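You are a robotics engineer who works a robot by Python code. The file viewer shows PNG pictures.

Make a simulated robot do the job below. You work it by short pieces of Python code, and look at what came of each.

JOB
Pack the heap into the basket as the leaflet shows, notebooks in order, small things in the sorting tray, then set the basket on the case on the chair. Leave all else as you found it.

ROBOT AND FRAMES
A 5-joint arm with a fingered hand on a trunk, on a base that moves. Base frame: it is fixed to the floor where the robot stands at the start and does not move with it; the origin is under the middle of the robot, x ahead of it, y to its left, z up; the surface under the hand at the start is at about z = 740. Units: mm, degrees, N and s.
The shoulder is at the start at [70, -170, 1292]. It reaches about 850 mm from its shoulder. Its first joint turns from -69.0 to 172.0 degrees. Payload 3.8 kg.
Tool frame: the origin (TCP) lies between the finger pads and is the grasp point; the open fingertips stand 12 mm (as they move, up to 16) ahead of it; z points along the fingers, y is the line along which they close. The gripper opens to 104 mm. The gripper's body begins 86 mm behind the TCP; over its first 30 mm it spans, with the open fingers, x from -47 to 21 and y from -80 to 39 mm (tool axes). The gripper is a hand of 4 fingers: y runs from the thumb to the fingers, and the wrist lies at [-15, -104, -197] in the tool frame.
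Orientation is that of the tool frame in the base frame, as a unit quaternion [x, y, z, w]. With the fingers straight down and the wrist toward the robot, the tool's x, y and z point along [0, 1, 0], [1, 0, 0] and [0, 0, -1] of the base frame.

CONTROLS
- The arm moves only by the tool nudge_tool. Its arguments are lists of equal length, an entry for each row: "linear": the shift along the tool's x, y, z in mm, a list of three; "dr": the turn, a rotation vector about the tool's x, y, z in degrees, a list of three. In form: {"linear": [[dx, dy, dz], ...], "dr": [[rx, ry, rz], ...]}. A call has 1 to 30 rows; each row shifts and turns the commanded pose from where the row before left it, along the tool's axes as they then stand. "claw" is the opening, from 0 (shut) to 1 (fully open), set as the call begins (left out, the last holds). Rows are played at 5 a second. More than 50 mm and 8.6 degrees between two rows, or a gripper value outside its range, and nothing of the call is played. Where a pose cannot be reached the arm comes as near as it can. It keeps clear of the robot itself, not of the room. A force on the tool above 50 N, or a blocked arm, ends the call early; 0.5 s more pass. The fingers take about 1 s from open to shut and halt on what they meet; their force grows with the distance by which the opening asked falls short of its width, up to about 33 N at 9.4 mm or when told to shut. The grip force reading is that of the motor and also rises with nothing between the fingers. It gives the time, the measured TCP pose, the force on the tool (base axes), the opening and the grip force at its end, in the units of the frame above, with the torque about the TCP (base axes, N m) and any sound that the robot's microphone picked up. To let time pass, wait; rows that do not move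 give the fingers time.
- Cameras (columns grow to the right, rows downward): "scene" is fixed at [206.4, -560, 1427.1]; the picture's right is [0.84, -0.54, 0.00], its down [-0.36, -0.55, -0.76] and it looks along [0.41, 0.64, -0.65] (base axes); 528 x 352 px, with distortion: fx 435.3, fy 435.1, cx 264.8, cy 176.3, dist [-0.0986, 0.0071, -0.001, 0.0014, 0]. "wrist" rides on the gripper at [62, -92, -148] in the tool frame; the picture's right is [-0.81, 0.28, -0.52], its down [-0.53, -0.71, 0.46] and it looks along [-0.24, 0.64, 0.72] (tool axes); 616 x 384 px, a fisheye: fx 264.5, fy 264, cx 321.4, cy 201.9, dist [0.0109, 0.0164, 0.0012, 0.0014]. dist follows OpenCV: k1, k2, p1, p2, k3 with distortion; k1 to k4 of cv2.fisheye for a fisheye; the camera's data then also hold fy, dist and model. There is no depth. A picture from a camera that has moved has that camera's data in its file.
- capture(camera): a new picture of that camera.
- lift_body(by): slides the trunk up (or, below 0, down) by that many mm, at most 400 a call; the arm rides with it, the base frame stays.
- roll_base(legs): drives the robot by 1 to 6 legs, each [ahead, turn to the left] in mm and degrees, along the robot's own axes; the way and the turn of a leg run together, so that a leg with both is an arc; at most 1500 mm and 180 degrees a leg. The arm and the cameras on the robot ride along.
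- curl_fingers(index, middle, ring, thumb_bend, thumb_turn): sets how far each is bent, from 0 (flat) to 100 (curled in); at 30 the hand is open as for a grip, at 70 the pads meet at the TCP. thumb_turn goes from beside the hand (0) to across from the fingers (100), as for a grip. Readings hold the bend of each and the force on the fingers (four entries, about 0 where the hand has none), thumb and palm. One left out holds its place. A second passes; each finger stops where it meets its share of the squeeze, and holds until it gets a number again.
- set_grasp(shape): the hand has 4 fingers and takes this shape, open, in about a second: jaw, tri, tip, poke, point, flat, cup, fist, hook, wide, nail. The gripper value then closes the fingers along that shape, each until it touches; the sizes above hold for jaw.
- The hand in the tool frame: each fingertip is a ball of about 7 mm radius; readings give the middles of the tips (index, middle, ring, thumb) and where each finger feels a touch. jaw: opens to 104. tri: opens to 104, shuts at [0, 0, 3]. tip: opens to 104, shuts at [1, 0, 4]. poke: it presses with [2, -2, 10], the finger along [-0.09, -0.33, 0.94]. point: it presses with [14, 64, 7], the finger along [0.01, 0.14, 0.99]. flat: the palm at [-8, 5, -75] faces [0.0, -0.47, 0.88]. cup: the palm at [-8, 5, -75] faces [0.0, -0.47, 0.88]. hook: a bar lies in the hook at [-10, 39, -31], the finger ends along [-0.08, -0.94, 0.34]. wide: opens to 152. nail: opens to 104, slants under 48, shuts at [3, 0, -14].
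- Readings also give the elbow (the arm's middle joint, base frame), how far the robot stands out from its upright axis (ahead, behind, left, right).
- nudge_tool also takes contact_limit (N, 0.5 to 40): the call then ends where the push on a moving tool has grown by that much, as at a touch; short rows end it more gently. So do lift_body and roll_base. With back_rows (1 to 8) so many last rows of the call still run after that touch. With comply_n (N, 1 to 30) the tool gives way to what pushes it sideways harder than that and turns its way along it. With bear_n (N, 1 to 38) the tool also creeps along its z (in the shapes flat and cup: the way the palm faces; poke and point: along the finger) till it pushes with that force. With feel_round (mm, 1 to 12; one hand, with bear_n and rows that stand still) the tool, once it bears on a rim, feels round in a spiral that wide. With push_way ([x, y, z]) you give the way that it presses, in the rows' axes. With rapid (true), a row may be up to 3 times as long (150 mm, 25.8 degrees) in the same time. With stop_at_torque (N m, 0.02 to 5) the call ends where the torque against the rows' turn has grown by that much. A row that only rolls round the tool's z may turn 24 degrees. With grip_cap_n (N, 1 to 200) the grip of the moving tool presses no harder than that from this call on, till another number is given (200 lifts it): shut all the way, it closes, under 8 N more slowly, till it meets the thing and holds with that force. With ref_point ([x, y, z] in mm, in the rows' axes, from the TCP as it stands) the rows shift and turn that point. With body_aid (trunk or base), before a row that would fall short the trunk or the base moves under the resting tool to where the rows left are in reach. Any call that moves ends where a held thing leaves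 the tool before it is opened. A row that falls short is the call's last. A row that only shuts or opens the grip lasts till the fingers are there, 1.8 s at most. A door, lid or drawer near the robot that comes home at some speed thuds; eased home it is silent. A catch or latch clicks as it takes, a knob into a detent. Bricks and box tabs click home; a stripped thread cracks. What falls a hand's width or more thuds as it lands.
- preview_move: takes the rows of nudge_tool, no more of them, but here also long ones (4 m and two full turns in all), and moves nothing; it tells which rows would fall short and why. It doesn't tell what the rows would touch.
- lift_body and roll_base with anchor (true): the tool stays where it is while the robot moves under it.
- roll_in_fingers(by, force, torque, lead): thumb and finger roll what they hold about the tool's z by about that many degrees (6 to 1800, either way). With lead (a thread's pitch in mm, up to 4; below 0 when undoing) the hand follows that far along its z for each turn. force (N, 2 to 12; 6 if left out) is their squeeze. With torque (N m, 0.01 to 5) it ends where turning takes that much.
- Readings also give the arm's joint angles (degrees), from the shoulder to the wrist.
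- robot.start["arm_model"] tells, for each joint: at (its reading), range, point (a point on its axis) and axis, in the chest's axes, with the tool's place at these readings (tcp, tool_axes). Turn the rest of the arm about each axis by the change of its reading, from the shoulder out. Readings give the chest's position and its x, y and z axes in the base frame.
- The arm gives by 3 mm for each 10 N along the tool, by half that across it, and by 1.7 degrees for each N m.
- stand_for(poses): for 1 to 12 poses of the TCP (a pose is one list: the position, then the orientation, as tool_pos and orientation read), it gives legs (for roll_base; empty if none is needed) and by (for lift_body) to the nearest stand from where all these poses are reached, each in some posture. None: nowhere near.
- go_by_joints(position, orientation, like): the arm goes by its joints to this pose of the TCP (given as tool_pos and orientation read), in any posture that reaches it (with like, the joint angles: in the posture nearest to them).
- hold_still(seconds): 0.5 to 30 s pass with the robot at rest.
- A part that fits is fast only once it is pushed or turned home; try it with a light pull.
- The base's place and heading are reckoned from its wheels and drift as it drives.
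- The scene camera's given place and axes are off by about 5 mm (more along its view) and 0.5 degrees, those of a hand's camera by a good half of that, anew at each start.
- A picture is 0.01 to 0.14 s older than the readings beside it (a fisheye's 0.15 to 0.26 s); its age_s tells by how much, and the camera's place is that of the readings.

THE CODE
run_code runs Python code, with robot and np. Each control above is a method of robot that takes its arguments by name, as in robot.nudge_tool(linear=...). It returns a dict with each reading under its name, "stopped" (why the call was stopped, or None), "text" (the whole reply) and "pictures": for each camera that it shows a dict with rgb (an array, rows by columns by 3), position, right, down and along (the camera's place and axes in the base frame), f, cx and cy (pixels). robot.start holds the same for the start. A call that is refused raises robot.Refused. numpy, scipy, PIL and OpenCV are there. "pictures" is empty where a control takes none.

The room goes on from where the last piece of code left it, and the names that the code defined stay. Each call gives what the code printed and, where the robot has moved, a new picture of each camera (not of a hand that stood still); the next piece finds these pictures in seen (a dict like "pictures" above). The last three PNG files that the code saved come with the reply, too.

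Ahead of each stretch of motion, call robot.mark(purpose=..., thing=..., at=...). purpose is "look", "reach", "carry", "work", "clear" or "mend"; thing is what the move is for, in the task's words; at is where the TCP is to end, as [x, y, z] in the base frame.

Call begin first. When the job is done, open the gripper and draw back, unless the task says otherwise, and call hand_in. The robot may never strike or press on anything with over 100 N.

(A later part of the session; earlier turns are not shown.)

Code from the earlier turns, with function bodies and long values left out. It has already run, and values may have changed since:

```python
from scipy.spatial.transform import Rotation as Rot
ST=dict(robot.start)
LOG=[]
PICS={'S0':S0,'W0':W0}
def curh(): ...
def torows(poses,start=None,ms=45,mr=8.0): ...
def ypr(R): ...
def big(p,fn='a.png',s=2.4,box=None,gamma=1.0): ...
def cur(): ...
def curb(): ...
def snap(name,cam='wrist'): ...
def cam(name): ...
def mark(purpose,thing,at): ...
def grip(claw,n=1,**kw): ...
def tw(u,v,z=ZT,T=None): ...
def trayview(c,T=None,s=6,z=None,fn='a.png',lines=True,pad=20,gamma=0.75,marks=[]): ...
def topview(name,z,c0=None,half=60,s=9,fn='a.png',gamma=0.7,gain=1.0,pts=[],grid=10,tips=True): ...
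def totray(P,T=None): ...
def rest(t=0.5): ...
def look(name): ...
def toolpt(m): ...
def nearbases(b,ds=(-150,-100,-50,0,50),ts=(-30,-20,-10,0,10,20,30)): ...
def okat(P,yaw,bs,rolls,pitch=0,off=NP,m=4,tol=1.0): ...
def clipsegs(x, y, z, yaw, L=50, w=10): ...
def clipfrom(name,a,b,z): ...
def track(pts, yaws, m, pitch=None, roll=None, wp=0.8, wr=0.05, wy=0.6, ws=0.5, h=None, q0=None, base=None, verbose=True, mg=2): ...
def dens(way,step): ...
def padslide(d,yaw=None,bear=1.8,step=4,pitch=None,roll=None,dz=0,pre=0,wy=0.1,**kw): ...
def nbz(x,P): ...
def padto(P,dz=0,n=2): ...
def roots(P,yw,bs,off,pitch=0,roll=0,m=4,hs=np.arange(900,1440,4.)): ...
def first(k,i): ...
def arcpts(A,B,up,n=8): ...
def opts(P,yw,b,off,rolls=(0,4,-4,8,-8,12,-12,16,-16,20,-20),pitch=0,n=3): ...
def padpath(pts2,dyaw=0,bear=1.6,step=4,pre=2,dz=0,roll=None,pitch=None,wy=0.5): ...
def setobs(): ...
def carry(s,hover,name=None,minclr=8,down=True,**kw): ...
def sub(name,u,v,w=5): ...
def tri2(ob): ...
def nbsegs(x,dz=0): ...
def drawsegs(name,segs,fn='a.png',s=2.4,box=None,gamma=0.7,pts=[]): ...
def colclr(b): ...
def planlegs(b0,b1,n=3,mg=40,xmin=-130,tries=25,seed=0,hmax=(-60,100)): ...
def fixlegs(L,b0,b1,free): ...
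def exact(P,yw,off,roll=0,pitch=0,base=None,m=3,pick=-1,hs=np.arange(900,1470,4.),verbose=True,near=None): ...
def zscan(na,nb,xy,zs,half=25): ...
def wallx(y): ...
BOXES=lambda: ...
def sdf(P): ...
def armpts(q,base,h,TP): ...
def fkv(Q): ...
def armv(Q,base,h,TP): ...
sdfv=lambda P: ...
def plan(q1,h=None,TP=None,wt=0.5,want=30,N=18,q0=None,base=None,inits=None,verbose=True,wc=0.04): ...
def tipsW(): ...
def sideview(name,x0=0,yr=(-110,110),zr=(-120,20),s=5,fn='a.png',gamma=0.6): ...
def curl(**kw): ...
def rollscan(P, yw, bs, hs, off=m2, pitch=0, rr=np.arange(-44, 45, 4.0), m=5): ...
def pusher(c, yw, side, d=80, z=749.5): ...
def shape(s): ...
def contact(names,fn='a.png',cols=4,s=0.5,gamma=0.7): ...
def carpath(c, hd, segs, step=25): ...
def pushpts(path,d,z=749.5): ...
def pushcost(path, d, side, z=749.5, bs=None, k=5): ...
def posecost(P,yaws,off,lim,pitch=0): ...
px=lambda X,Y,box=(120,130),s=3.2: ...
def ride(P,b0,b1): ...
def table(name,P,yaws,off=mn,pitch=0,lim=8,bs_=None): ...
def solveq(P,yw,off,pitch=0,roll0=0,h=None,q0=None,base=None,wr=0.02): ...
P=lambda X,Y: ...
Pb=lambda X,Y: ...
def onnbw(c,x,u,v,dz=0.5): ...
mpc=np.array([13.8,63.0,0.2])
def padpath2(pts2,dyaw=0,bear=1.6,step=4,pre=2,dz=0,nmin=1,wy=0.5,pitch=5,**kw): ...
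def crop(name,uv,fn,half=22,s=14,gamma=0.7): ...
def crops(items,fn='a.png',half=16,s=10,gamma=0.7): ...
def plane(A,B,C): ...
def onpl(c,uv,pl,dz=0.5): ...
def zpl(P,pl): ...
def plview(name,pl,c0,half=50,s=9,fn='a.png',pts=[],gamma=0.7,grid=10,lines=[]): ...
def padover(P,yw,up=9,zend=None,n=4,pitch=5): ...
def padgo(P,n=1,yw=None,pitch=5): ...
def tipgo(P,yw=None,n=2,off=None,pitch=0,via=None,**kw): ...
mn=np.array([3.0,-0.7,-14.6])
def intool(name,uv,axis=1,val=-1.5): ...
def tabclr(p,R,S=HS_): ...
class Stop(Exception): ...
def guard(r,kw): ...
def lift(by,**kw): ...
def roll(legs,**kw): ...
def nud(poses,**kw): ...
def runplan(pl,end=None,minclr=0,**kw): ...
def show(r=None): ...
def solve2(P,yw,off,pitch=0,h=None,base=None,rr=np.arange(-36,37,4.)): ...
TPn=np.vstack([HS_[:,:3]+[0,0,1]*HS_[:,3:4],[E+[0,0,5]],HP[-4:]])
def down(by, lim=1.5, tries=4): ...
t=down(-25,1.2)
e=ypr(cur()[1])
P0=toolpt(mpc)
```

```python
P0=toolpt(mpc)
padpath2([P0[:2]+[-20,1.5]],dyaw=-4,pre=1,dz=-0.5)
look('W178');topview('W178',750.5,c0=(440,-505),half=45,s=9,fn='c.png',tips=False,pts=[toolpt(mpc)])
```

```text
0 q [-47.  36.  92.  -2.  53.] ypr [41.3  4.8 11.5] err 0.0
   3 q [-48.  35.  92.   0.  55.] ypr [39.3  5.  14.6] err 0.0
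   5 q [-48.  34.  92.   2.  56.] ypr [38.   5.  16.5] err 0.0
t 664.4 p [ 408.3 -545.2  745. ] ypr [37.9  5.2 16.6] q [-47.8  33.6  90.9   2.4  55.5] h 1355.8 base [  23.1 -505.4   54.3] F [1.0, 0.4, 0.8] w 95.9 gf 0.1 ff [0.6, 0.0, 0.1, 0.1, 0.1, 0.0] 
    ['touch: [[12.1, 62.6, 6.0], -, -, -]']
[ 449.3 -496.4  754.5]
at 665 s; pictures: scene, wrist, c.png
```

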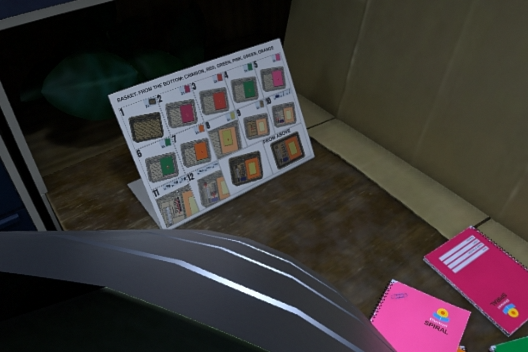

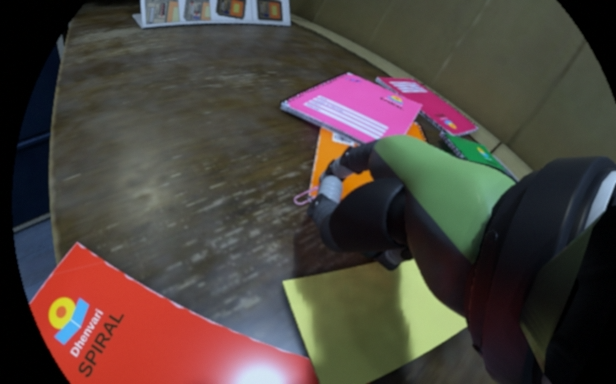

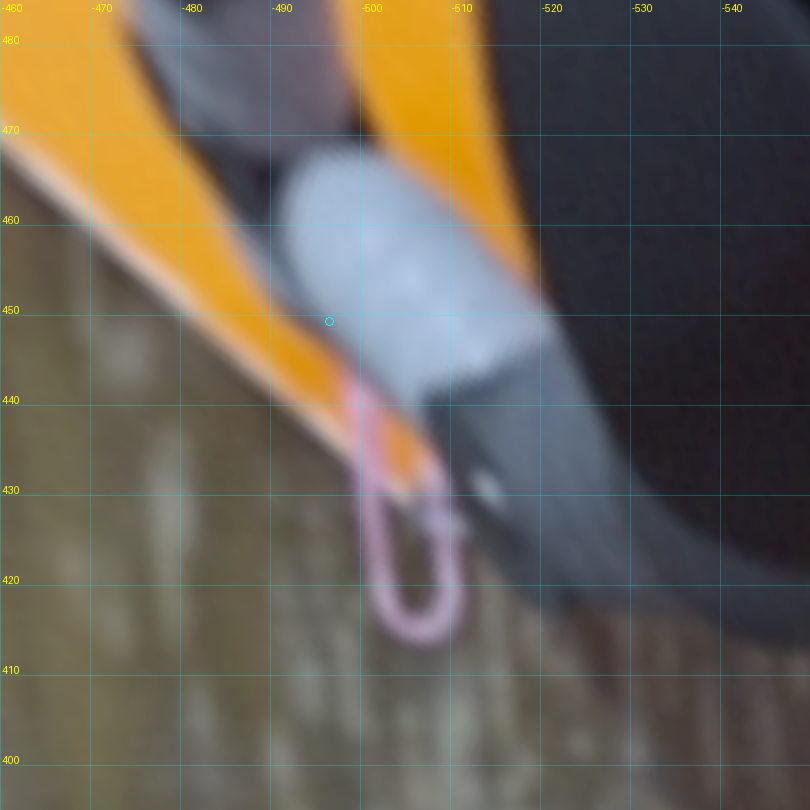

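```python
seen_=set()
for i,l in enumerate(LOG):
    if l.get('shape','').startswith('nail') if isinstance(l.get('shape'),str) else False:
        w=round(l['gripper_width']);t=np.array(l['fingertips'])
        tch=[x for x in l['text'].split('\n') if x.startswith('touch')]
        key=(w,bool(tch))
        if key in seen_ and not (tch and i>len(LOG)-260): continue
        seen_.add(key);print(i,round(l['clock']),w,t[0],t[3],t[1],l['finger forces'],tch, np.round(ypr(Rot.from_quat(l['orientation']).as_matrix())))
print(len(LOG),mn)
```

```text
2.9 -57.6] [9.1, 0.0, 0.0, 0.0, 8.1, 0.0] ['touch: [[2.8, 10.4, -10.7], -, -, [2.8, -11.1, -15.4]]'] [-44.   0.  -8.]
107 164 16 [  4.5  16.  -12.3] [  2.7 -16.1 -15.3] [ -9.3  -2.  -57.3] [6.7, 0.1, 0.1, 0.0, 8.7, 0.0] ['touch: [[2.7, 10.4, -12.3], -, -, [2.8, -12.2, -13.6]]'] [-60.   0.  -8.]
109 166 24 [  2.9  18.9 -13.9] [  3.6 -19.6 -16.2] [ -9.3  -2.  -57.3] [0.0, 0.1, 0.0, 0.0, 0.8, 0.0] ['touch: [-, -, -, [-0.3, -21.0, -7.7]]'] [-60.   0.  -8.]
112 170 45 [  1.4  28.6 -14. ] [  0.9 -30.7 -14.3] [ -8.8  -3.5 -47.2] [0.1, 0.1, 0.0, 0.0, 0.0, 0.0] [] [-101.    0.   16.]
116 175 32 [  1.9  21.2 -14.1] [  1.6 -24.  -15. ] [ -9.4  -3.1 -56.8] [10.0, 0.0, 0.0, 0.1, 9.7, 0.0] ['touch: [[-0.4, 18.3, -9.8], -, -, [-0.3, -19.6, -9.7]]'] [-101.    0.   15.]
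125 185 43 [  0.9  29.  -14.8] [  1.  -30.3 -14.7] [ -9.3  -3.9 -48.4] [0.1, 0.1, 0.0, 0.0, 0.1, 0.0] [] [-57.   0.  14.]
136 197 30 [  2.2  22.  -13.7] [  2.7 -23.4 -15.5] [ -8.8  -3.7 -46.9] [0.0, 0.0, 0.0, 0.0, 2.1, 0.0] ['touch: [-, -, -, [-2.0, -24.3, -8.1]]'] [-13.   5.  -4.]
138 198 30 [  2.2  22.  -13.7] [  2.  -22.8 -15.2] [ -8.8  -3.7 -46.9] [0.1, 0.0, 0.1, 0.1, 0.0, 0.1] [] [-11.   5. -12.]
151 215 13 [  3.3  12.4 -15.4] [  2.3 -16.4 -15.3] [ -9.6  -2.5 -59.4] [5.8, 0.0, 0.1, 0.1, 6.8, 0.0] ['touch: [[3.2, 7.8, -12.8], -, -, [1.5, -11.4, -7.8]]'] [-59.   0. -10.]
153 218 21 [  3.   17.5 -12.5] [  2.1 -19.2 -14.5] [ -8.9  -4.4 -48.1] [0.0, 0.0, 0.0, 0.1, 0.0, 0.1] [] [-59.   0. -10.]
156 224 25 [  3.2  20.  -13.2] [  3.6 -21.7 -15.2] [ -8.9  -4.4 -48.1] [0.1, 0.0, 0.0, 0.0, 0.1, 0.0] [] [-169.   -2.    3.]
161 229 26 [  1.9  20.7 -14.1] [  3.6 -21.7 -15.2] [ -8.9  -4.4 -48.1] [0.9, 0.0, 0.0, 0.0, 0.0, 0.0] ['touch: [[5.2, 17.9, -7.1], -, -, -]'] [-169.   -2.    4.]
165 233 10 [  3.1  10.3 -14.4] [  3.2 -13.7 -14.8] [ -7.8  -4.5 -55.2] [4.7, 0.0, 0.1, 0.0, 3.0, 0.0] ['touch: [[2.2, 7.1, -9.2], -, -, [4.1, -9.2, -7.9]]'] [-169.   -2.    3.]
176 246 18 [  3.3  15.7 -13.7] [  3.  -18.4 -15.5] [ -8.2  -3.6 -48.5] [0.8, 0.0, 0.0, 0.0, 0.0, 0.0] ['touch: [[-1.7, 17.4, -7.0], -, -, -]'] [-57.  -0.  -7.]
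177 248 19 [  3.1  17.2 -13.9] [  2.5 -16.2 -15.2] [ -8.7  -4.7 -47.7] [0.0, 0.0, 0.0, 0.0, 0.1, 0.0] [] [-57.  -0.  -7.]
184 258 21 [  3.   18.4 -13.7] [  2.6 -18.4 -15.1] [ -8.7  -4.7 -47.7] [0.3, 0.1, 0.1, 0.1, 0.8, 0.0] ['touch: [[6.9, 12.4, -7.1], -, -, [2.7, -18.8, -7.0]]'] [16.  1. -3.]
325 426 98 [-0.2 56.6  2.8] [  0.1 -58.2   1.9] [ -8.9  -4.4 -46.9] [0.0, 0.0, 0.1, 0.0, 0.0, 0.1] [] [-44.   4.   2.]
330 433 18 [  2.9  15.8 -13.4] [  1.4 -17.6 -14.3] [ -8.9  -4.4 -46.9] [1.2, 0.1, 0.0, 0.0, 0.0, 0.0] ['touch: [[8.1, 11.0, -7.5], -, -, -]'] [-44.   4.   2.]
331 433 18 [  2.9  15.8 -13.4] [  1.4 -17.6 -14.3] [ -8.9  -4.4 -46.9] [2.4, 0.0, 0.0, 0.1, 0.0, 0.0] ['touch: [[6.9, 12.0, -7.3], -, -, -]'] [-44.   4.   2.]
332 435 2 [  5.4   5.  -15.1] [  2.8  -7.6 -15.9] [ -8.3  -3.7 -55.7] [5.1, 0.0, 0.1, 0.0, 2.4, 0.0] ['touch: [[4.7, 2.6, -11.0], -, -, [3.8, -3.2, -14.4]]'] [-44.   4.   2.]
333 436 0 [  3.2   4.  -14.5] [  2.8  -7.6 -15.9] [ -9.   -3.4 -56.9] [2.7, 0.0, 0.0, 0.1, 2.6, 0.0] ['touch: [[3.1, -1.1, -15.1], -, -, [4.0, -1.8, -15.1]]'] [-44.   4.   2.]
334 437 0 [  3.2   4.  -14.5] [  2.8  -7.6 -15.9] [ -9.   -3.4 -56.9] [3.1, 0.0, 0.0, 0.0, 3.0, 0.1] ['touch: [[3.1, -1.7, -14.5], -, -, [4.4, -1.5, -14.8]]'] [-44.   4.   2.]
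335 439 0 [  3.2   4.  -14.5] [  2.8  -7.6 -15.9] [ -9.   -3.4 -56.9] [3.1, 0.1, 0.1, 0.0, 3.0, 0.1] ['touch: [[3.4, -0.8, -14.1], -, -, [3.8, -1.8, -15.0]]'] [-44.   4.   2.]
336 442 0 [  5.3   2.9 -14.7] [  3.6  -9.3 -15.2] [ -9.   -3.4 -56.9] [6.0, 14.4, 0.0, 0.0, 3.5, 0.0] ['touch: [[3.5, -1.3, -13.6], [-9.7, 24.5, -23.2], -, [4.2, -3.2, -15.4]]'] [-69.   1.  -6.]
337 443 0 [  5.3   2.9 -14.7] [  3.6  -9.3 -15.2] [ -9.   -3.4 -56.9] [6.7, 14.6, 0.0, 0.0, 3.8, 0.0] ['touch: [[3.7, -3.0, -14.2], [-9.6, 25.3, -22.8], -, [4.4, -3.5, -14.2]]'] [-69.   1.  -6.]
338 444 0 [  5.3   2.9 -14.7] [  2.5  -8.5 -15.5] [ -9.   -3.4 -56.9] [4.1, 0.0, 0.0, 0.1, 4.1, 0.0] ['touch: [[4.0, -1.2, -15.2], -, -, [3.7, -3.7, -15.2]]'] [-69.  -0.  -6.]
339 444 0 [  5.3   2.9 -14.7] [  2.5  -8.5 -15.5] [ -9.   -3.4 -56.9] [4.2, 0.0, 0.1, 0.0, 4.1, 0.0] ['touch: [[4.2, -1.6, -15.4], -, -, [4.6, -2.5, -14.8]]'] [-69.  -0.  -6.]
340 445 0 [  5.3   2.9 -14.7] [  2.5  -8.5 -15.5] [ -9.   -3.4 -56.9] [4.3, 0.1, 0.1, 0.1, 4.2, 0.0] ['touch: [[3.9, -2.6, -15.2], -, -, [4.1, -3.4, -14.6]]'] [-69.  -0.  -6.]
341 446 0 [  5.3   2.9 -14.7] [  2.5  -8.5 -15.5] [ -9.   -3.4 -56.9] [4.2, 0.1, 0.0, 0.0, 4.1, 0.0] ['touch: [[3.9, -2.0, -14.7], -, -, [3.9, -2.8, -14.8]]'] [-75.  -0.  -7.]
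342 448 0 [  5.3   2.9 -14.7] [  2.5  -8.5 -15.5] [ -9.   -3.4 -56.9] [4.3, 0.1, 0.0, 0.1, 4.2, 0.0] ['touch: [[3.4, -1.8, -14.9], -, -, [3.8, -2.9, -14.7]]'] [-75.  -0.  -7.]
343 448 0 [  5.3   2.9 -14.7] [  2.5  -8.5 -15.5] [ -9.   -3.4 -56.9] [4.2, 0.0, 0.1, 0.0, 4.2, 0.0] ['touch: [[3.8, -1.9, -14.4], -, -, [4.1, -3.4, -15.2]]'] [-75.  -0.  -7.]
344 451 0 [  3.6   3.8 -13.9] [  3.8  -7.4 -14.6] [ -9.   -3.4 -56.9] [3.9, 0.0, 0.1, 0.0, 3.8, 0.0] ['touch: [[4.3, -1.1, -14.2], -, -, [4.2, -1.9, -13.3]]'] [-75.  -0.  -7.]
345 452 13 [  2.8  13.2 -12.8] [  3.5 -13.9 -14.5] [ -8.6  -4.1 -47.8] [0.1, 0.1, 0.1, 0.1, 0.1, 0.0] [] [-75.  -0.  -7.]
428 567 41 [  0.6  28.2 -13.3] [  1.3 -24.1 -15.4] [ -8.9  -4.6 -46.9] [0.0, 0.1, 0.1, 0.0, 0.1, 0.0] [] [ 74.  -0. -23.]
429 567 24 [  3.   15.8 -15.5] [  2.5 -19.7 -15.4] [ -8.9  -4.3 -47.2] [0.1, 0.0, 0.0, 0.2, 0.0, 0.1] [] [ 74.  -0. -23.]
442 583 94 [ 0.5 58.7  2.6] [  1.5 -56.5   3.7] [ -9.3  -4.2 -47.7] [0.0, 0.0, 0.1, 0.1, 0.0, 0.2] [] [34.  5.  7.]
450 596 18 [  3.   17.2 -14.1] [  3.  -17.3 -15.1] [ -7.8  -3.8 -48.6] [0.0, 0.0, 0.0, 0.0, 0.0, 0.0] [] [-43.  -0.  -4.]
455 601 4 [  4.4   8.  -13. ] [  2.5 -12.8 -15.1] [ -8.6  -4.  -53. ] [3.7, 0.1, 0.1, 0.1, 3.8, 0.0] ['touch: [[5.1, 2.5, -6.9], -, -, [4.9, -8.5, -7.6]]'] [-43.  -1.  -4.]
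456 602 3 [  4.4   8.  -13. ] [  2.1 -11.9 -14.6] [ -8.1  -3.6 -57.3] [4.2, 0.1, 0.1, 0.1, 4.4, 0.1] ['touch: [[5.7, 2.8, -6.5], -, -, [4.8, -7.0, -6.9]]'] [-43.  -0.  -4.]
457 603 4 [  4.4   8.  -13. ] [  3.2 -12.1 -15.2] [ -7.3  -2.4 -57.1] [3.8, 0.1, 0.0, 0.0, 3.9, 0.0] ['touch: [[5.6, 3.5, -5.9], -, -, [5.3, -6.9, -7.0]]'] [-43.  -0.  -4.]
458 603 4 [  4.4   8.  -13. ] [  3.2 -12.1 -15.2] [ -7.3  -2.4 -57.1] [3.7, 0.0, 0.1, 0.0, 3.8, 0.0] ['touch: [[4.5, 4.1, -7.1], -, -, [5.7, -7.2, -7.0]]'] [-43.  -0.  -4.]
460 607 5 [  4.9   0.9 -17.6] [  4.   -9.1 -18.7] [ -7.3  -2.4 -57.1] [26.8, 0.1, 0.1, 0.1, 26.7, 0.0] ['touch: [[6.8, 0.0, -12.8], -, -, [6.4, -7.4, -12.9]]'] [-68.   4.  -6.]
461 607 0 [  4.8   2.2 -15.9] [  2.3  -8.7 -17. ] [ -7.3  -2.4 -57.1] [18.3, 0.1, 0.0, 0.1, 16.6, 0.1] ['touch: [[5.8, 1.7, -11.2], -, -, [5.3, -8.1, -11.8]]'] [-68.   4.  -6.]
479 630 0 [  5.1   3.3 -14.3] [  2.9  -8.6 -16.4] [ -9.2  -3.8 -49.3] [3.3, 0.0, 0.1, 0.0, 2.7, 0.0] ['touch: [[4.9, -1.0, -15.2], -, -, [3.4, -3.1, -15.2]]'] [-12. -13. -15.]
480 631 0 [  5.1   3.3 -14.3] [  2.9  -8.6 -16.4] [ -9.   -4.5 -52.8] [2.8, 0.0, 0.0, 0.1, 2.5, 0.0] ['touch: [[4.4, -0.3, -14.0], -, -, [4.0, -3.5, -15.9]]'] [-12. -13. -15.]
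481 632 0 [  5.1   3.3 -14.3] [  2.9  -8.6 -16.4] [ -9.   -4.5 -52.8] [2.4, 0.0, 0.0, 0.1, 2.3, 0.0] ['touch: [[4.7, -1.8, -14.1], -, -, [3.4, -2.9, -15.8]]'] [-12. -13. -15.]
482 634 0 [  5.1   3.3 -14.3] [  2.9  -8.6 -16.4] [ -9.   -4.5 -52.8] [2.5, 0.0, 0.0, 0.0, 2.4, 0.0] ['touch: [[3.7, -1.9, -14.0], -, -, [4.4, -2.8, -14.8]]'] [-72.   5. -11.]
483 635 0 [  5.1   3.3 -14.3] [  2.9  -8.6 -16.4] [ -9.   -4.5 -52.8] [2.4, 0.0, 0.1, 0.1, 2.4, 0.0] ['touch: [[2.5, -2.7, -13.9], -, -, [3.7, -2.5, -14.5]]'] [-71.   5. -11.]
484 636 0 [  5.1   3.3 -14.3] [  2.9  -8.6 -16.4] [ -9.   -4.5 -52.8] [2.4, 0.0, 0.0, 0.0, 2.4, 0.0] ['touch: [[4.7, -2.1, -14.0], -, -, [3.5, -3.3, -15.5]]'] [-71.   5. -11.]
485 638 10 [  4.4  12.  -14. ] [  3.1 -13.7 -15.4] [ -8.9  -4.2 -48.1] [0.0, 0.0, 0.1, 0.1, 0.1, 0.0] [] [-71.   5. -11.]
502 [  3.   -0.7 -14.6]
at 665 s; pictures: none, as the robot has not moved
```

```python
M=np.array([421.,-506,750.]);hs_=np.arange(1000,1481,20.)
for pit in (15,-15):
  for yw in (65,75,85,95,105,-60,-70,-80,-90,-100):
    ro,q=rollscan(M,yw,curb(),hs_,off=mn,pitch=pit)
    ok=~np.isnan(ro[0])
    if ok.any(): print(pit,yw,[(int(h),int(r)) for h,r in zip(hs_[ok][::2],ro[0][ok][::2])])
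```

```text
15 65 [(1180, 42), (1220, 27), (1260, 10), (1300, 0), (1340, -6), (1380, -10), (1420, -12), (1460, -15)]
15 75 [(1220, 17), (1260, 0), (1300, -9), (1340, -15), (1380, -19), (1420, -22), (1460, -25)]
15 85 [(1220, 9), (1260, -8), (1300, -19), (1340, -25), (1380, -29), (1420, -33), (1460, -37)]
15 95 [(1220, 0), (1260, -18), (1300, -29), (1340, -36), (1380, -42)]
15 105 [(1240, -19), (1280, -35)]
15 -100 [(1400, -21)]
-15 65 [(1200, -25), (1240, -23), (1280, -22), (1320, -21), (1360, -20), (1400, -19), (1440, -19), (1480, -18)]
-15 75 [(1200, -27), (1240, -26), (1280, -25), (1320, -25), (1360, -24), (1400, -24), (1440, -23), (1480, -23)]
-15 85 [(1180, -27), (1220, -28), (1260, -29), (1300, -29), (1340, -29), (1380, -29), (1420, -29), (1460, -29)]
-15 95 [(1200, -29), (1240, -32), (1280, -34), (1320, -35), (1360, -36), (1400, -37), (1440, -38), (1480, -39)]
-15 105 [(1200, -28), (1240, -35), (1280, -39), (1320, -42)]
-15 -60 [(1180, 15), (1220, 11), (1260, 6), (1300, 2), (1340, -2), (1380, -7), (1420, -14)]
-15 -70 [(1220, 11), (1260, 7), (1300, 4), (1340, 1), (1380, -2), (1420, -5), (1460, -9)]
-15 -80 [(1260, 9), (1300, 6), (1340, 3), (1380, 1), (1420, -1), (1460, -3)]
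-15 -90 [(1280, 9), (1320, 7), (1360, 5), (1400, 3), (1440, 1), (1480, 0)]
-15 -100 [(1280, 12), (1320, 10), (1360, 8), (1400, 6), (1440, 4), (1480, 3)]
at 665 s; pictures: none, as the robot has not moved
```

```python
M=np.array([423.5,-505.7,752.]);hp_=1402
qP,pP,RP=solve2(M,-83,mn,pitch=-14,h=hp_)
mark('reach','large pink paper clip',pP)
lift(4,contact_limit=10);lift(hp_+28-curh())
pl=plan(qP)
look('W179');topview('W179',750,c0=(440,-505),half=45,s=9,fn='c.png',tips=False,pts=[M])
```

```text
solveq q [-16.  15.  86. -87. 139.] ypr [-83.  -14.    0.2] err 0.0 m 28
t 665.7 p [ 409.2 -547.7  750.4] ypr [38.1  5.2 16.5] q [-47.6  33.5  90.6   2.5  55.3] h 1362.6 base [  23.1 -505.3   54.3] F [0.4, 0.4, 0.7] w 95.9 gf 0.1 ff [0.0, 0.0, 0.0, 0.1, 0.0, 0.1] 
t 667.1 p [ 408.1 -547.   818.2] ypr [38.   5.4 16.6] q [-47.7  33.5  90.8   2.4  55.3] h 1429.6 base [  24.1 -505.    54.3] F [0.1, -0.4, -0.2] w 95.9 gf 0.1 ff [0.0, 0.1, 0.1, 0.1, 0.1, 0.0] 
plan h 1429 clear -11 (ends 28 -17) arm 145 tilt 17.3 margin 18.3 cost [42, 42, 42] [(410, -546, 818, 38), (454, -526, 821, 28), (490, -518, 822, 15), (513, -519, 820, 0), (519, -525, 813, -17), (510, -530, 803, -34), (489, -529, 792, -51), (460, -520, 780, -67), (421, -503, 765, -83)]
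at 668 s; pictures: scene, wrist, c.png
```

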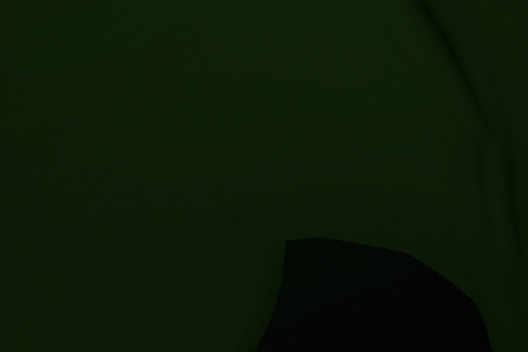

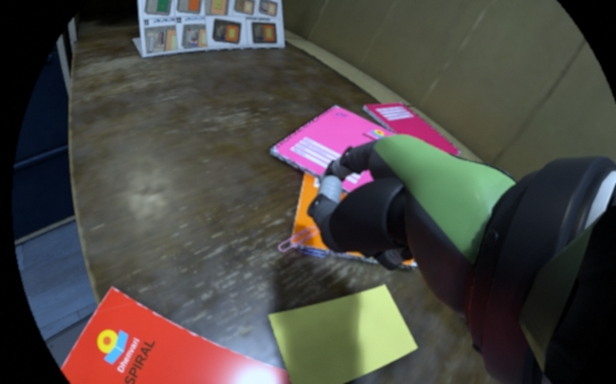

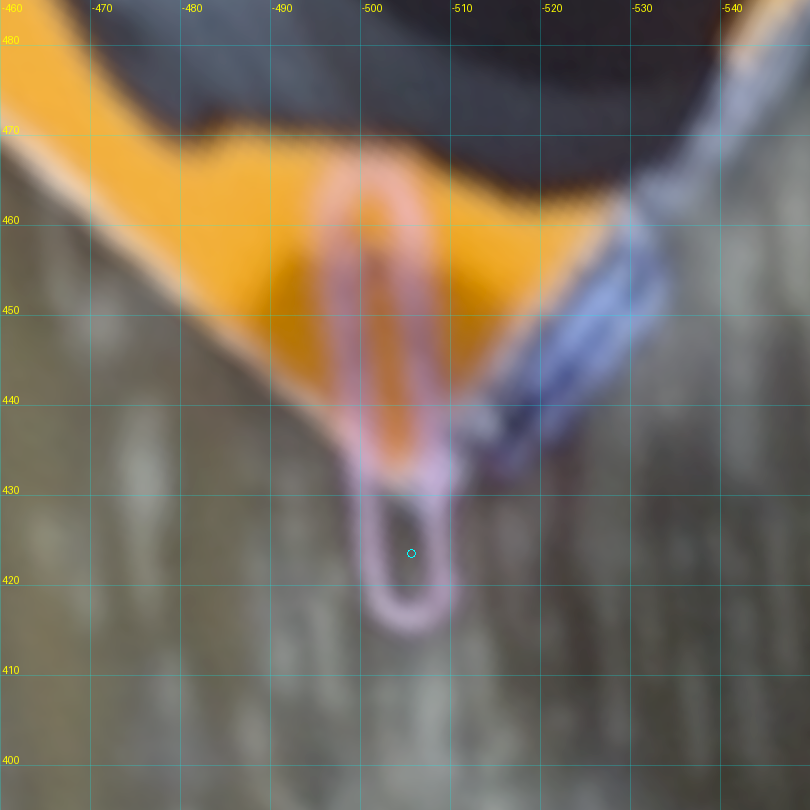

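```python
print(np.round(TPn).tolist())
pl=plan(qP,TP=TPn,want=25)
shape('nail')
runplan(pl,minclr=0,claw=0.18)
look('W180');topview('W180',750,c0=(430,-505),half=45,s=9,fn='c.png',pts=[M])
print(toolpt(mn),tipsW())
```

```text
[[4.0, 8.0, -7.0], [4.0, 20.0, -18.0], [5.0, 30.0, -36.0], [6.0, 32.0, -55.0], [3.0, -12.0, -8.0], [3.0, -26.0, -19.0], [5.0, -34.0, -33.0], [8.0, -30.0, -45.0], [8.0, -25.0, -61.0], [-9.0, -4.0, -42.0], [-25.0, -7.0, -50.0], [-10.0, 22.0, -24.0], [-26.0, 20.0, -33.0], [-10.0, 35.0, -45.0], [-28.0, 33.0, -50.0], [43.0, -2.0, -13.0], [92.0, -92.0, -148.0], [62.0, -122.0, -148.0], [62.0, -92.0, -123.0], [82.0, -72.0, -133.0]]
plan h 1429 clear 8 (ends 60 4) arm 145 tilt 17.4 margin 18.4 cost [41, 41, 41] [(410, -546, 818, 38), (455, -529, 814, 26), (492, -522, 812, 13), (514, -524, 809, -2), (520, -529, 803, -19), (510, -533, 795, -36), (489, -530, 787, -52), (459, -519, 777, -68), (421, -503, 765, -83)]
t 668.5 p [ 409.8 -546.7  818.4] ypr [37.9  5.4 16.4] q [-47.6  33.5  90.7   2.5  55.3] h 1429.6 base [  24.  -504.9   54.3] F [-0.7, -0.8, -0.5] w 93.6 gf 0.1 ff [0.0, 0.1, 0.1, 0.1, 0.0, 0.0] 
rows 17
t 673.2 p [ 420.3 -502.9  764.3] ypr [-82.9 -14.    0.1] q [-16.   15.4  85.3 -86.4 139.3] h 1429.5 base [  24.  -504.9   54.3] F [-0.4, -0.6, -0.4] w 17.8 gf 0.0 ff [0.1, 0.1, 0.1, 0.1, 0.1, 0.1] 
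tips [ 426.2 -520.5  773.4] [ 421.2 -489.8  782.7] mid [ 423.7 -505.1  778.1]
[ 423.6 -505.1  778.7] [[ 426.2 -520.5  773.4]
 [ 413.7 -511.3  810. ]
 [ 396.1 -512.3  819.5]
 [ 421.2 -489.8  782.7]]
at 674 s; pictures: scene, wrist, c.png
```

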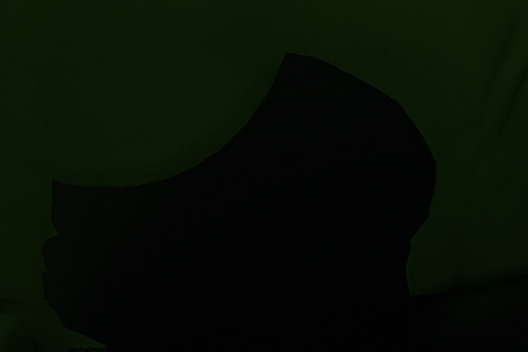

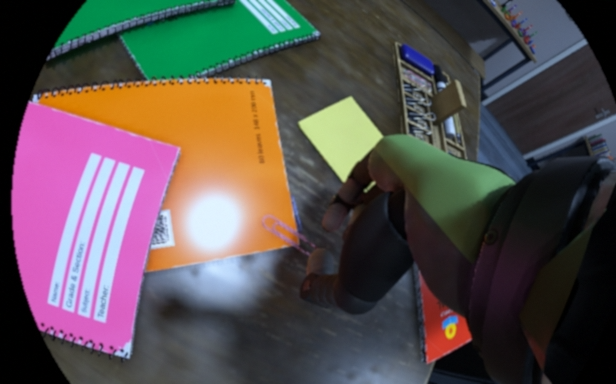

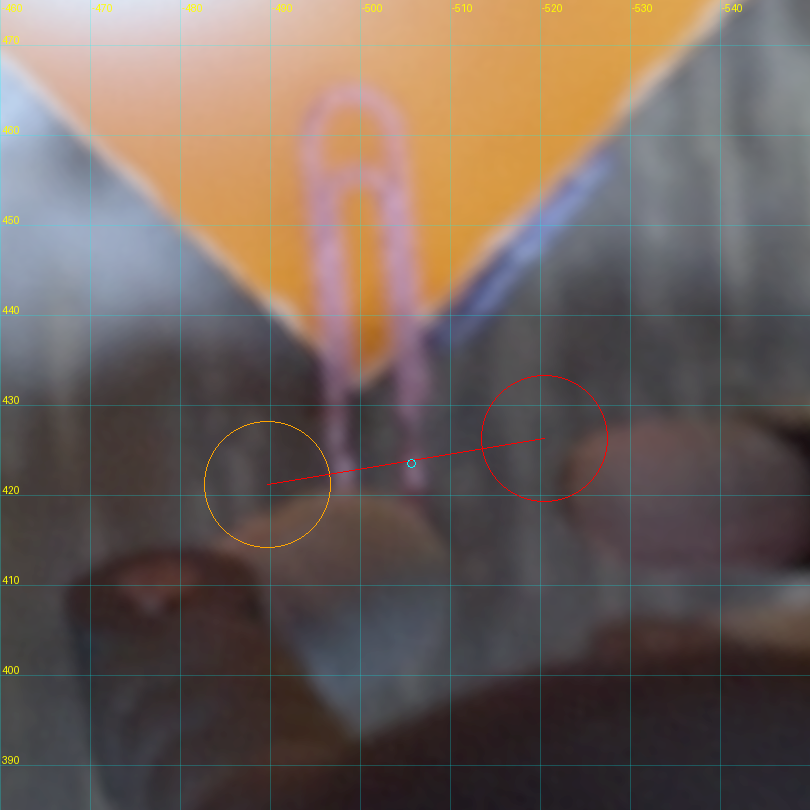

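```python
def lines3(obs):
    A=np.zeros((3,3));b=np.zeros(3)
    for n,P in obs:
        o=cam(n)['position'];d=np.array(P,float)-o;d/=np.linalg.norm(d);Mx=np.eye(3)-np.outer(d,d);A+=Mx;b+=Mx@o
    X=np.linalg.solve(A,b);print(X,[round(np.linalg.norm(np.cross(X-cam(n)['position'],(np.array(P)-cam(n)['position'])/np.linalg.norm(np.array(P)-cam(n)['position']))),1) for n,P in obs]);return X
print(cam('W179')['position'],cam('W180')['position'])
lines3([('W179',(467.5,-501,750)),('W180',(464.5,-499,750))])
lines3([('W179',(431,-504.5,750)),('W180',(431.5,-499.5,750))])
lines3([('W178',(429.5,-505,750.5)),('W179',(431,-504.5,750)),('W180',(431.5,-499.5,750))])
```

```text
[ 312.4 -603.5  971.3] [ 474.6 -438.   933.4]
[ 465.7 -500.2  750.4] [np.float64(1.7), np.float64(1.7)]
[ 431.7 -501.8  746.4] [np.float64(1.6), np.float64(1.6)]
[ 432.  -502.   746.6] [np.float64(0.7), np.float64(1.2), np.float64(1.9)]
at 674 s; pictures: none, as the robot has not moved
```

```python
tipgo([423.3,-503.0,toolpt(mn)[2]-6],n=1,pitch=-14)
t=down(-26,1.0);print(t,toolpt(mn),tipsW()[[0,3]])
look('W181');big(PICS['W181'],'a.png',s=9,box=(270,150,390,250),gamma=0.7)
topview('W181',748.5,c0=(430,-505),half=35,s=11,fn='c.png',pts=[M])
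```

```text
t 674.3 p [ 421.3 -499.   757.7] ypr [-83.3 -14.2  -0.6] q [-14.8  14.9  83.  -85.7 138.8] h 1429.6 base [  24.1 -504.6   54.3] F [-0.1, 0.4, -0.3] w 17.8 gf 0.0 ff [0.1, 0.0, 0.1, 0.0, 0.0, 0.0] 
t 676.3 p [ 422.3 -500.4  738.4] ypr [-83.2 -14.   -0.5] q [-14.9  15.   83.  -85.7 138.8] h 1411.2 base [  23.3 -505.2   54.3] F [-0.9, -0.6, 1.5] w 17.7 gf 0.0 ff [1.3, 0.0, 0.1, 0.1, 0.0, 0.0] STOP the force on the tool changed by as much as was asked; the commanded pose is now the measured one
    ['touch: [[0.0, 33.9, -14.1], -, -, -]']
True [ 425.7 -502.9  752.7] [[ 427.9 -518.6  748.1]
 [ 423.3 -487.6  756.7]]
tips [ 427.8 -519.3  748. ] [ 423.  -487.2  756.7] mid [ 425.4 -503.2  752.4]
at 677 s; pictures: scene, wrist, a.png, c.png
```

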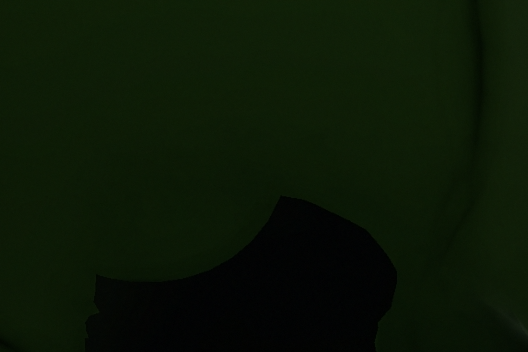

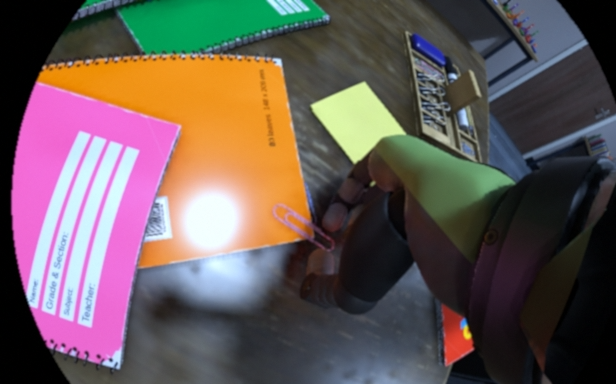

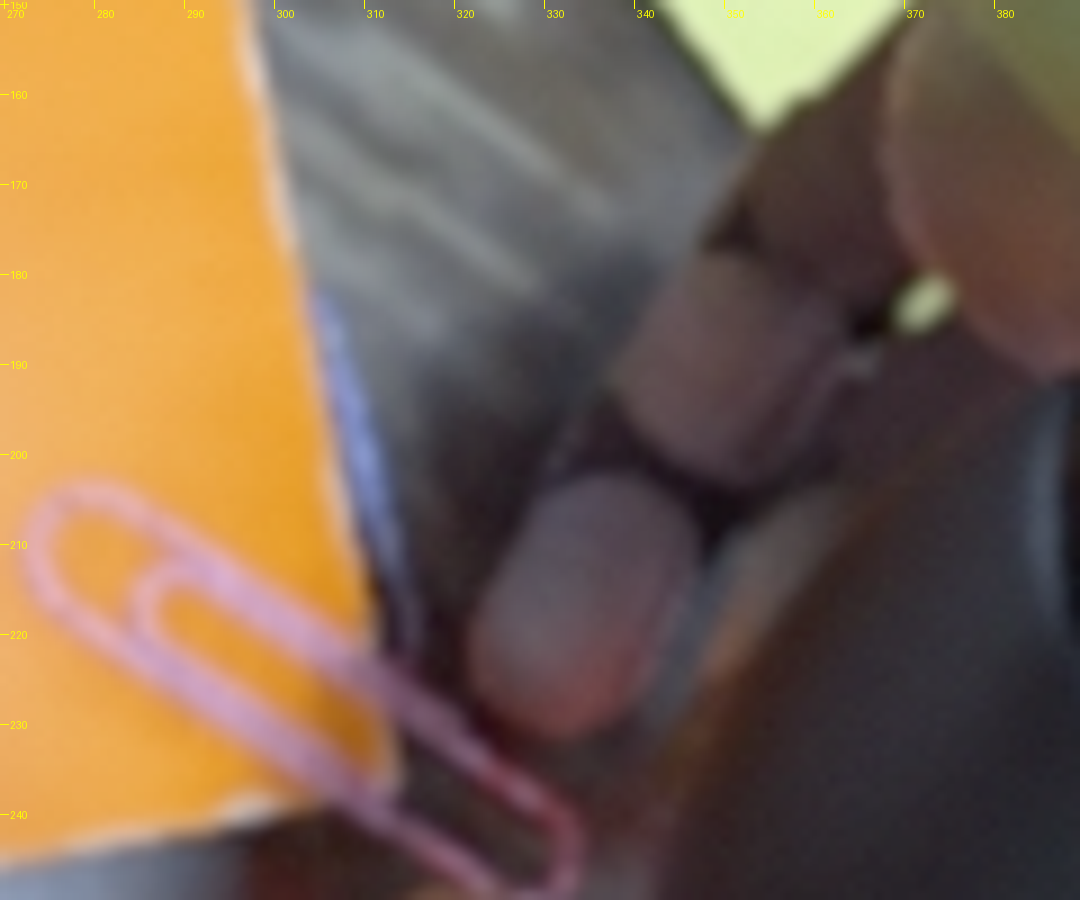

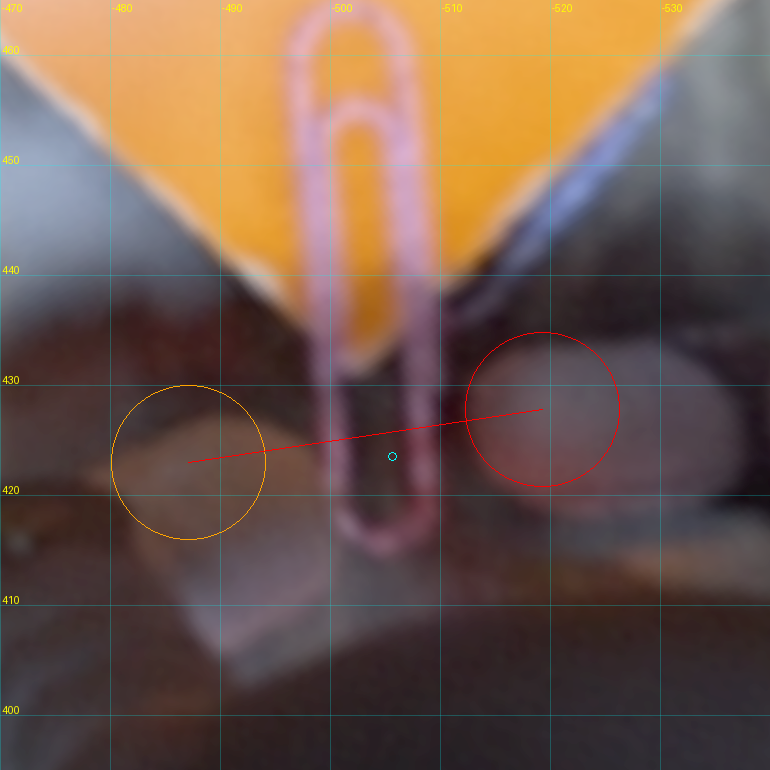

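```python
grip(0,n=4,grip_cap_n=5)
look('W182');big(PICS['W182'],'a.png',s=8,box=(255,170,385,290),gamma=0.7)
print(ST['fingertips'])
```

```text
t 678.6 p [ 421.1 -500.5  737.5] ypr [-83.3 -14.2  -0.6] q [-14.9  15.   83.  -85.6 138.8] h 1411.2 base [  23.1 -505.2   54.3] F [0.1, -0.2, -0.1] w 4.6 gf 4.6 ff [3.8, 0.0, 0.0, 0.0, 3.8, 0.0] 
    ['mean force: [0.19, 0.02, 0.05]', 'touch: [[4.5, 1.3, -11.9], -, -, [3.0, -8.0, -7.6]]']
[[5.0, 7.6, -14.0], [-8.5, -2.6, -57.5], [-25.2, -5.1, -63.9], [3.0, -12.9, -14.3]]
at 679 s; pictures: scene, wrist, a.png
```

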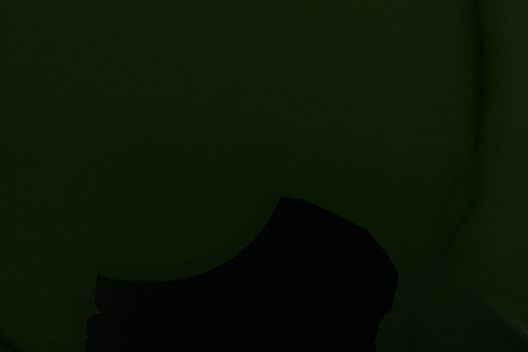

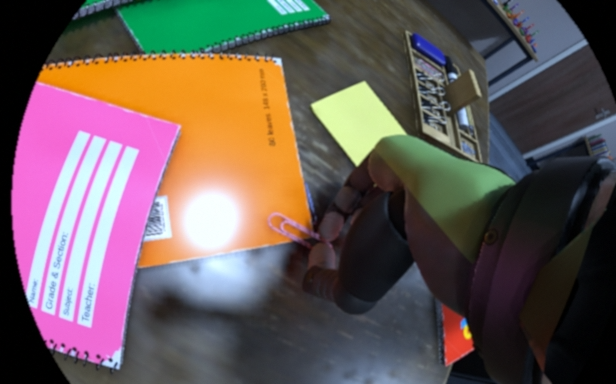

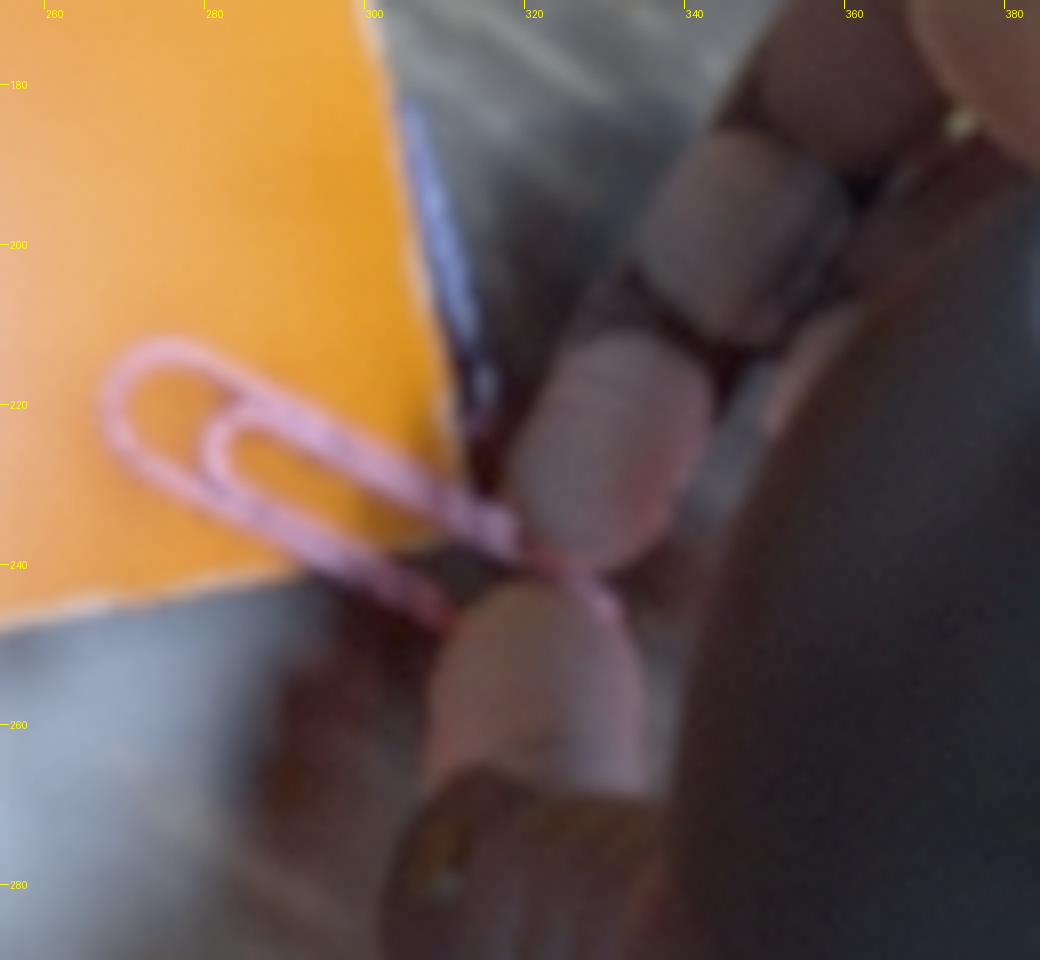

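```python
T_=tw(130,86,774);mark('carry','large pink paper clip',T_)
lift(12,contact_limit=10);rest(1.0);show();print([l for l in ST['text'].split('\n') if l.startswith('touch')])
snap('W183');big(PICS['W183'],'a.png',s=8,box=(255,170,385,290),gamma=0.7)
```

```text
t 680.5 p [ 421.1 -500.4  750.6] ypr [-83.3 -14.2  -0.6] q [-14.9  15.   82.9 -85.5 138.8] h 1422.6 base [  22.8 -504.4   54.3] F [-0.7, 0.2, 0.7] w 4.6 gf 5.3 ff [3.9, 0.0, 0.1, 0.0, 3.9, 0.0] 
    ['touch: [[3.7, 2.2, -11.6], -, -, [3.1, -8.6, -7.9]]']
t 681.5 p [ 420.8 -500.5  750.6] ypr [-83.3 -14.2  -0.6] q [-14.9  14.9  83.  -85.6 138.8] h 1422.6 base [  22.8 -504.5   54.3] F [0.7, -0.3, 0.4] w 4.6 gf 5.1 ff [4.0, 0.0, 0.1, 0.1, 3.8, 0.1] 
['touch: [[4.2, 1.7, -11.4], -, -, [2.5, -7.7, -8.2]]']
at 681 s; pictures: scene, wrist, a.png
```

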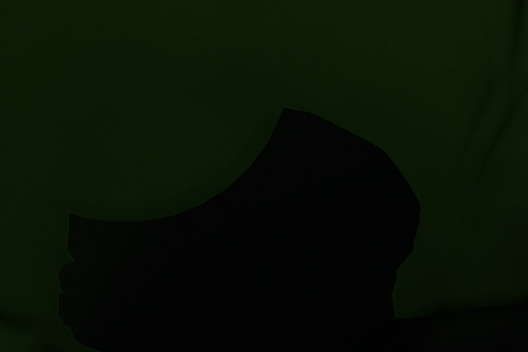

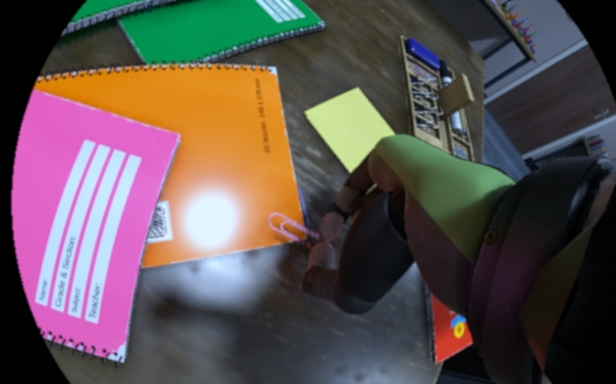

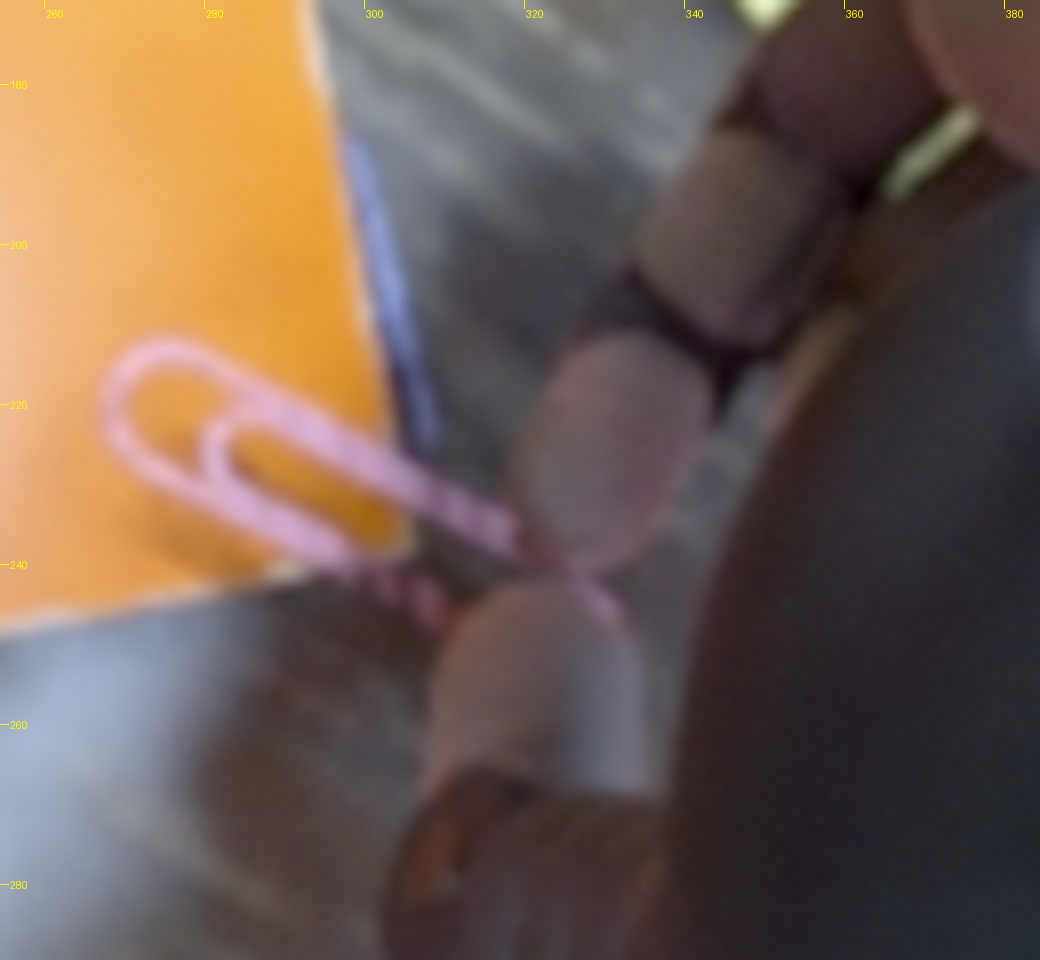

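```python
mcl=np.array([19,-3,-10.5])
qR,pR,RR=solve2(tw(130,86,768),-68,mcl,pitch=5,h=1446)
lift(1482-curh())
pl=plan(qR,TP=np.vstack([TPn,[[45,-3,-8]]]),want=30)
runplan(pl,minclr=5)
look('W184');trayview(cam('W184'),s=5,fn='b.png');big(PICS['W184'],'a.png',s=2.2,gamma=0.7)
print(totray(toolpt(mcl)),totray(toolpt(mn)),[l for l in ST['text'].split('\n') if l.startswith('touch')])
```

```text
solveq q [-36.  29.  69. -66. 130.] ypr [-68.    5.  -10.3] err 0.0 m 30
t 682.8 p [ 420.1 -499.5  809.2] ypr [-83.3 -14.2  -0.6] q [-14.8  14.9  82.7 -85.4 138.8] h 1481.9 base [  24.1 -503.7   54.3] F [-0.1, -0.2, -0.4] w 4.6 gf 5.3 ff [4.0, 0.1, 0.1, 0.0, 4.0, 0.0] 
    ['touch: [[4.1, 1.8, -11.6], -, -, [2.1, -7.6, -7.8]]']
plan h 1481 clear 16 (ends 45 11) arm 133 tilt 14.1 margin 29.6 cost [19, 19, 19] [(421, -498, 808, -83), (423, -536, 804, -80), (424, -575, 801, -77), (425, -613, 799, -75), (425, -651, 799, -72), (425, -689, 799, -70), (424, -728, 799, -68), (419, -768, 798, -68), (408, -810, 797, -67)]
rows 9
t 685.0 p [ 408.5 -810.9  800.1] ypr [-67.8   5.  -10.3] q [-36.   29.4  69.  -66.5 129.4] h 1481.9 base [  24.3 -503.9   54.3] F [-0.3, -0.3, 0.0] w 3.9 gf 4.7 ff [4.0, 0.1, 0.0, 0.0, 4.1, 0.0] 
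    ['touch: [[2.4, 1.7, -11.6], -, -, [2.5, -7.1, -8.4]]']
[130.8  87.3 807.1] [131.5  72.2 814.1] ['touch: [[3.3, 2.1, -11.5], -, -, [3.2, -6.8, -8.1]]']
at 686 s; pictures: scene, wrist, b.png, a.png
```

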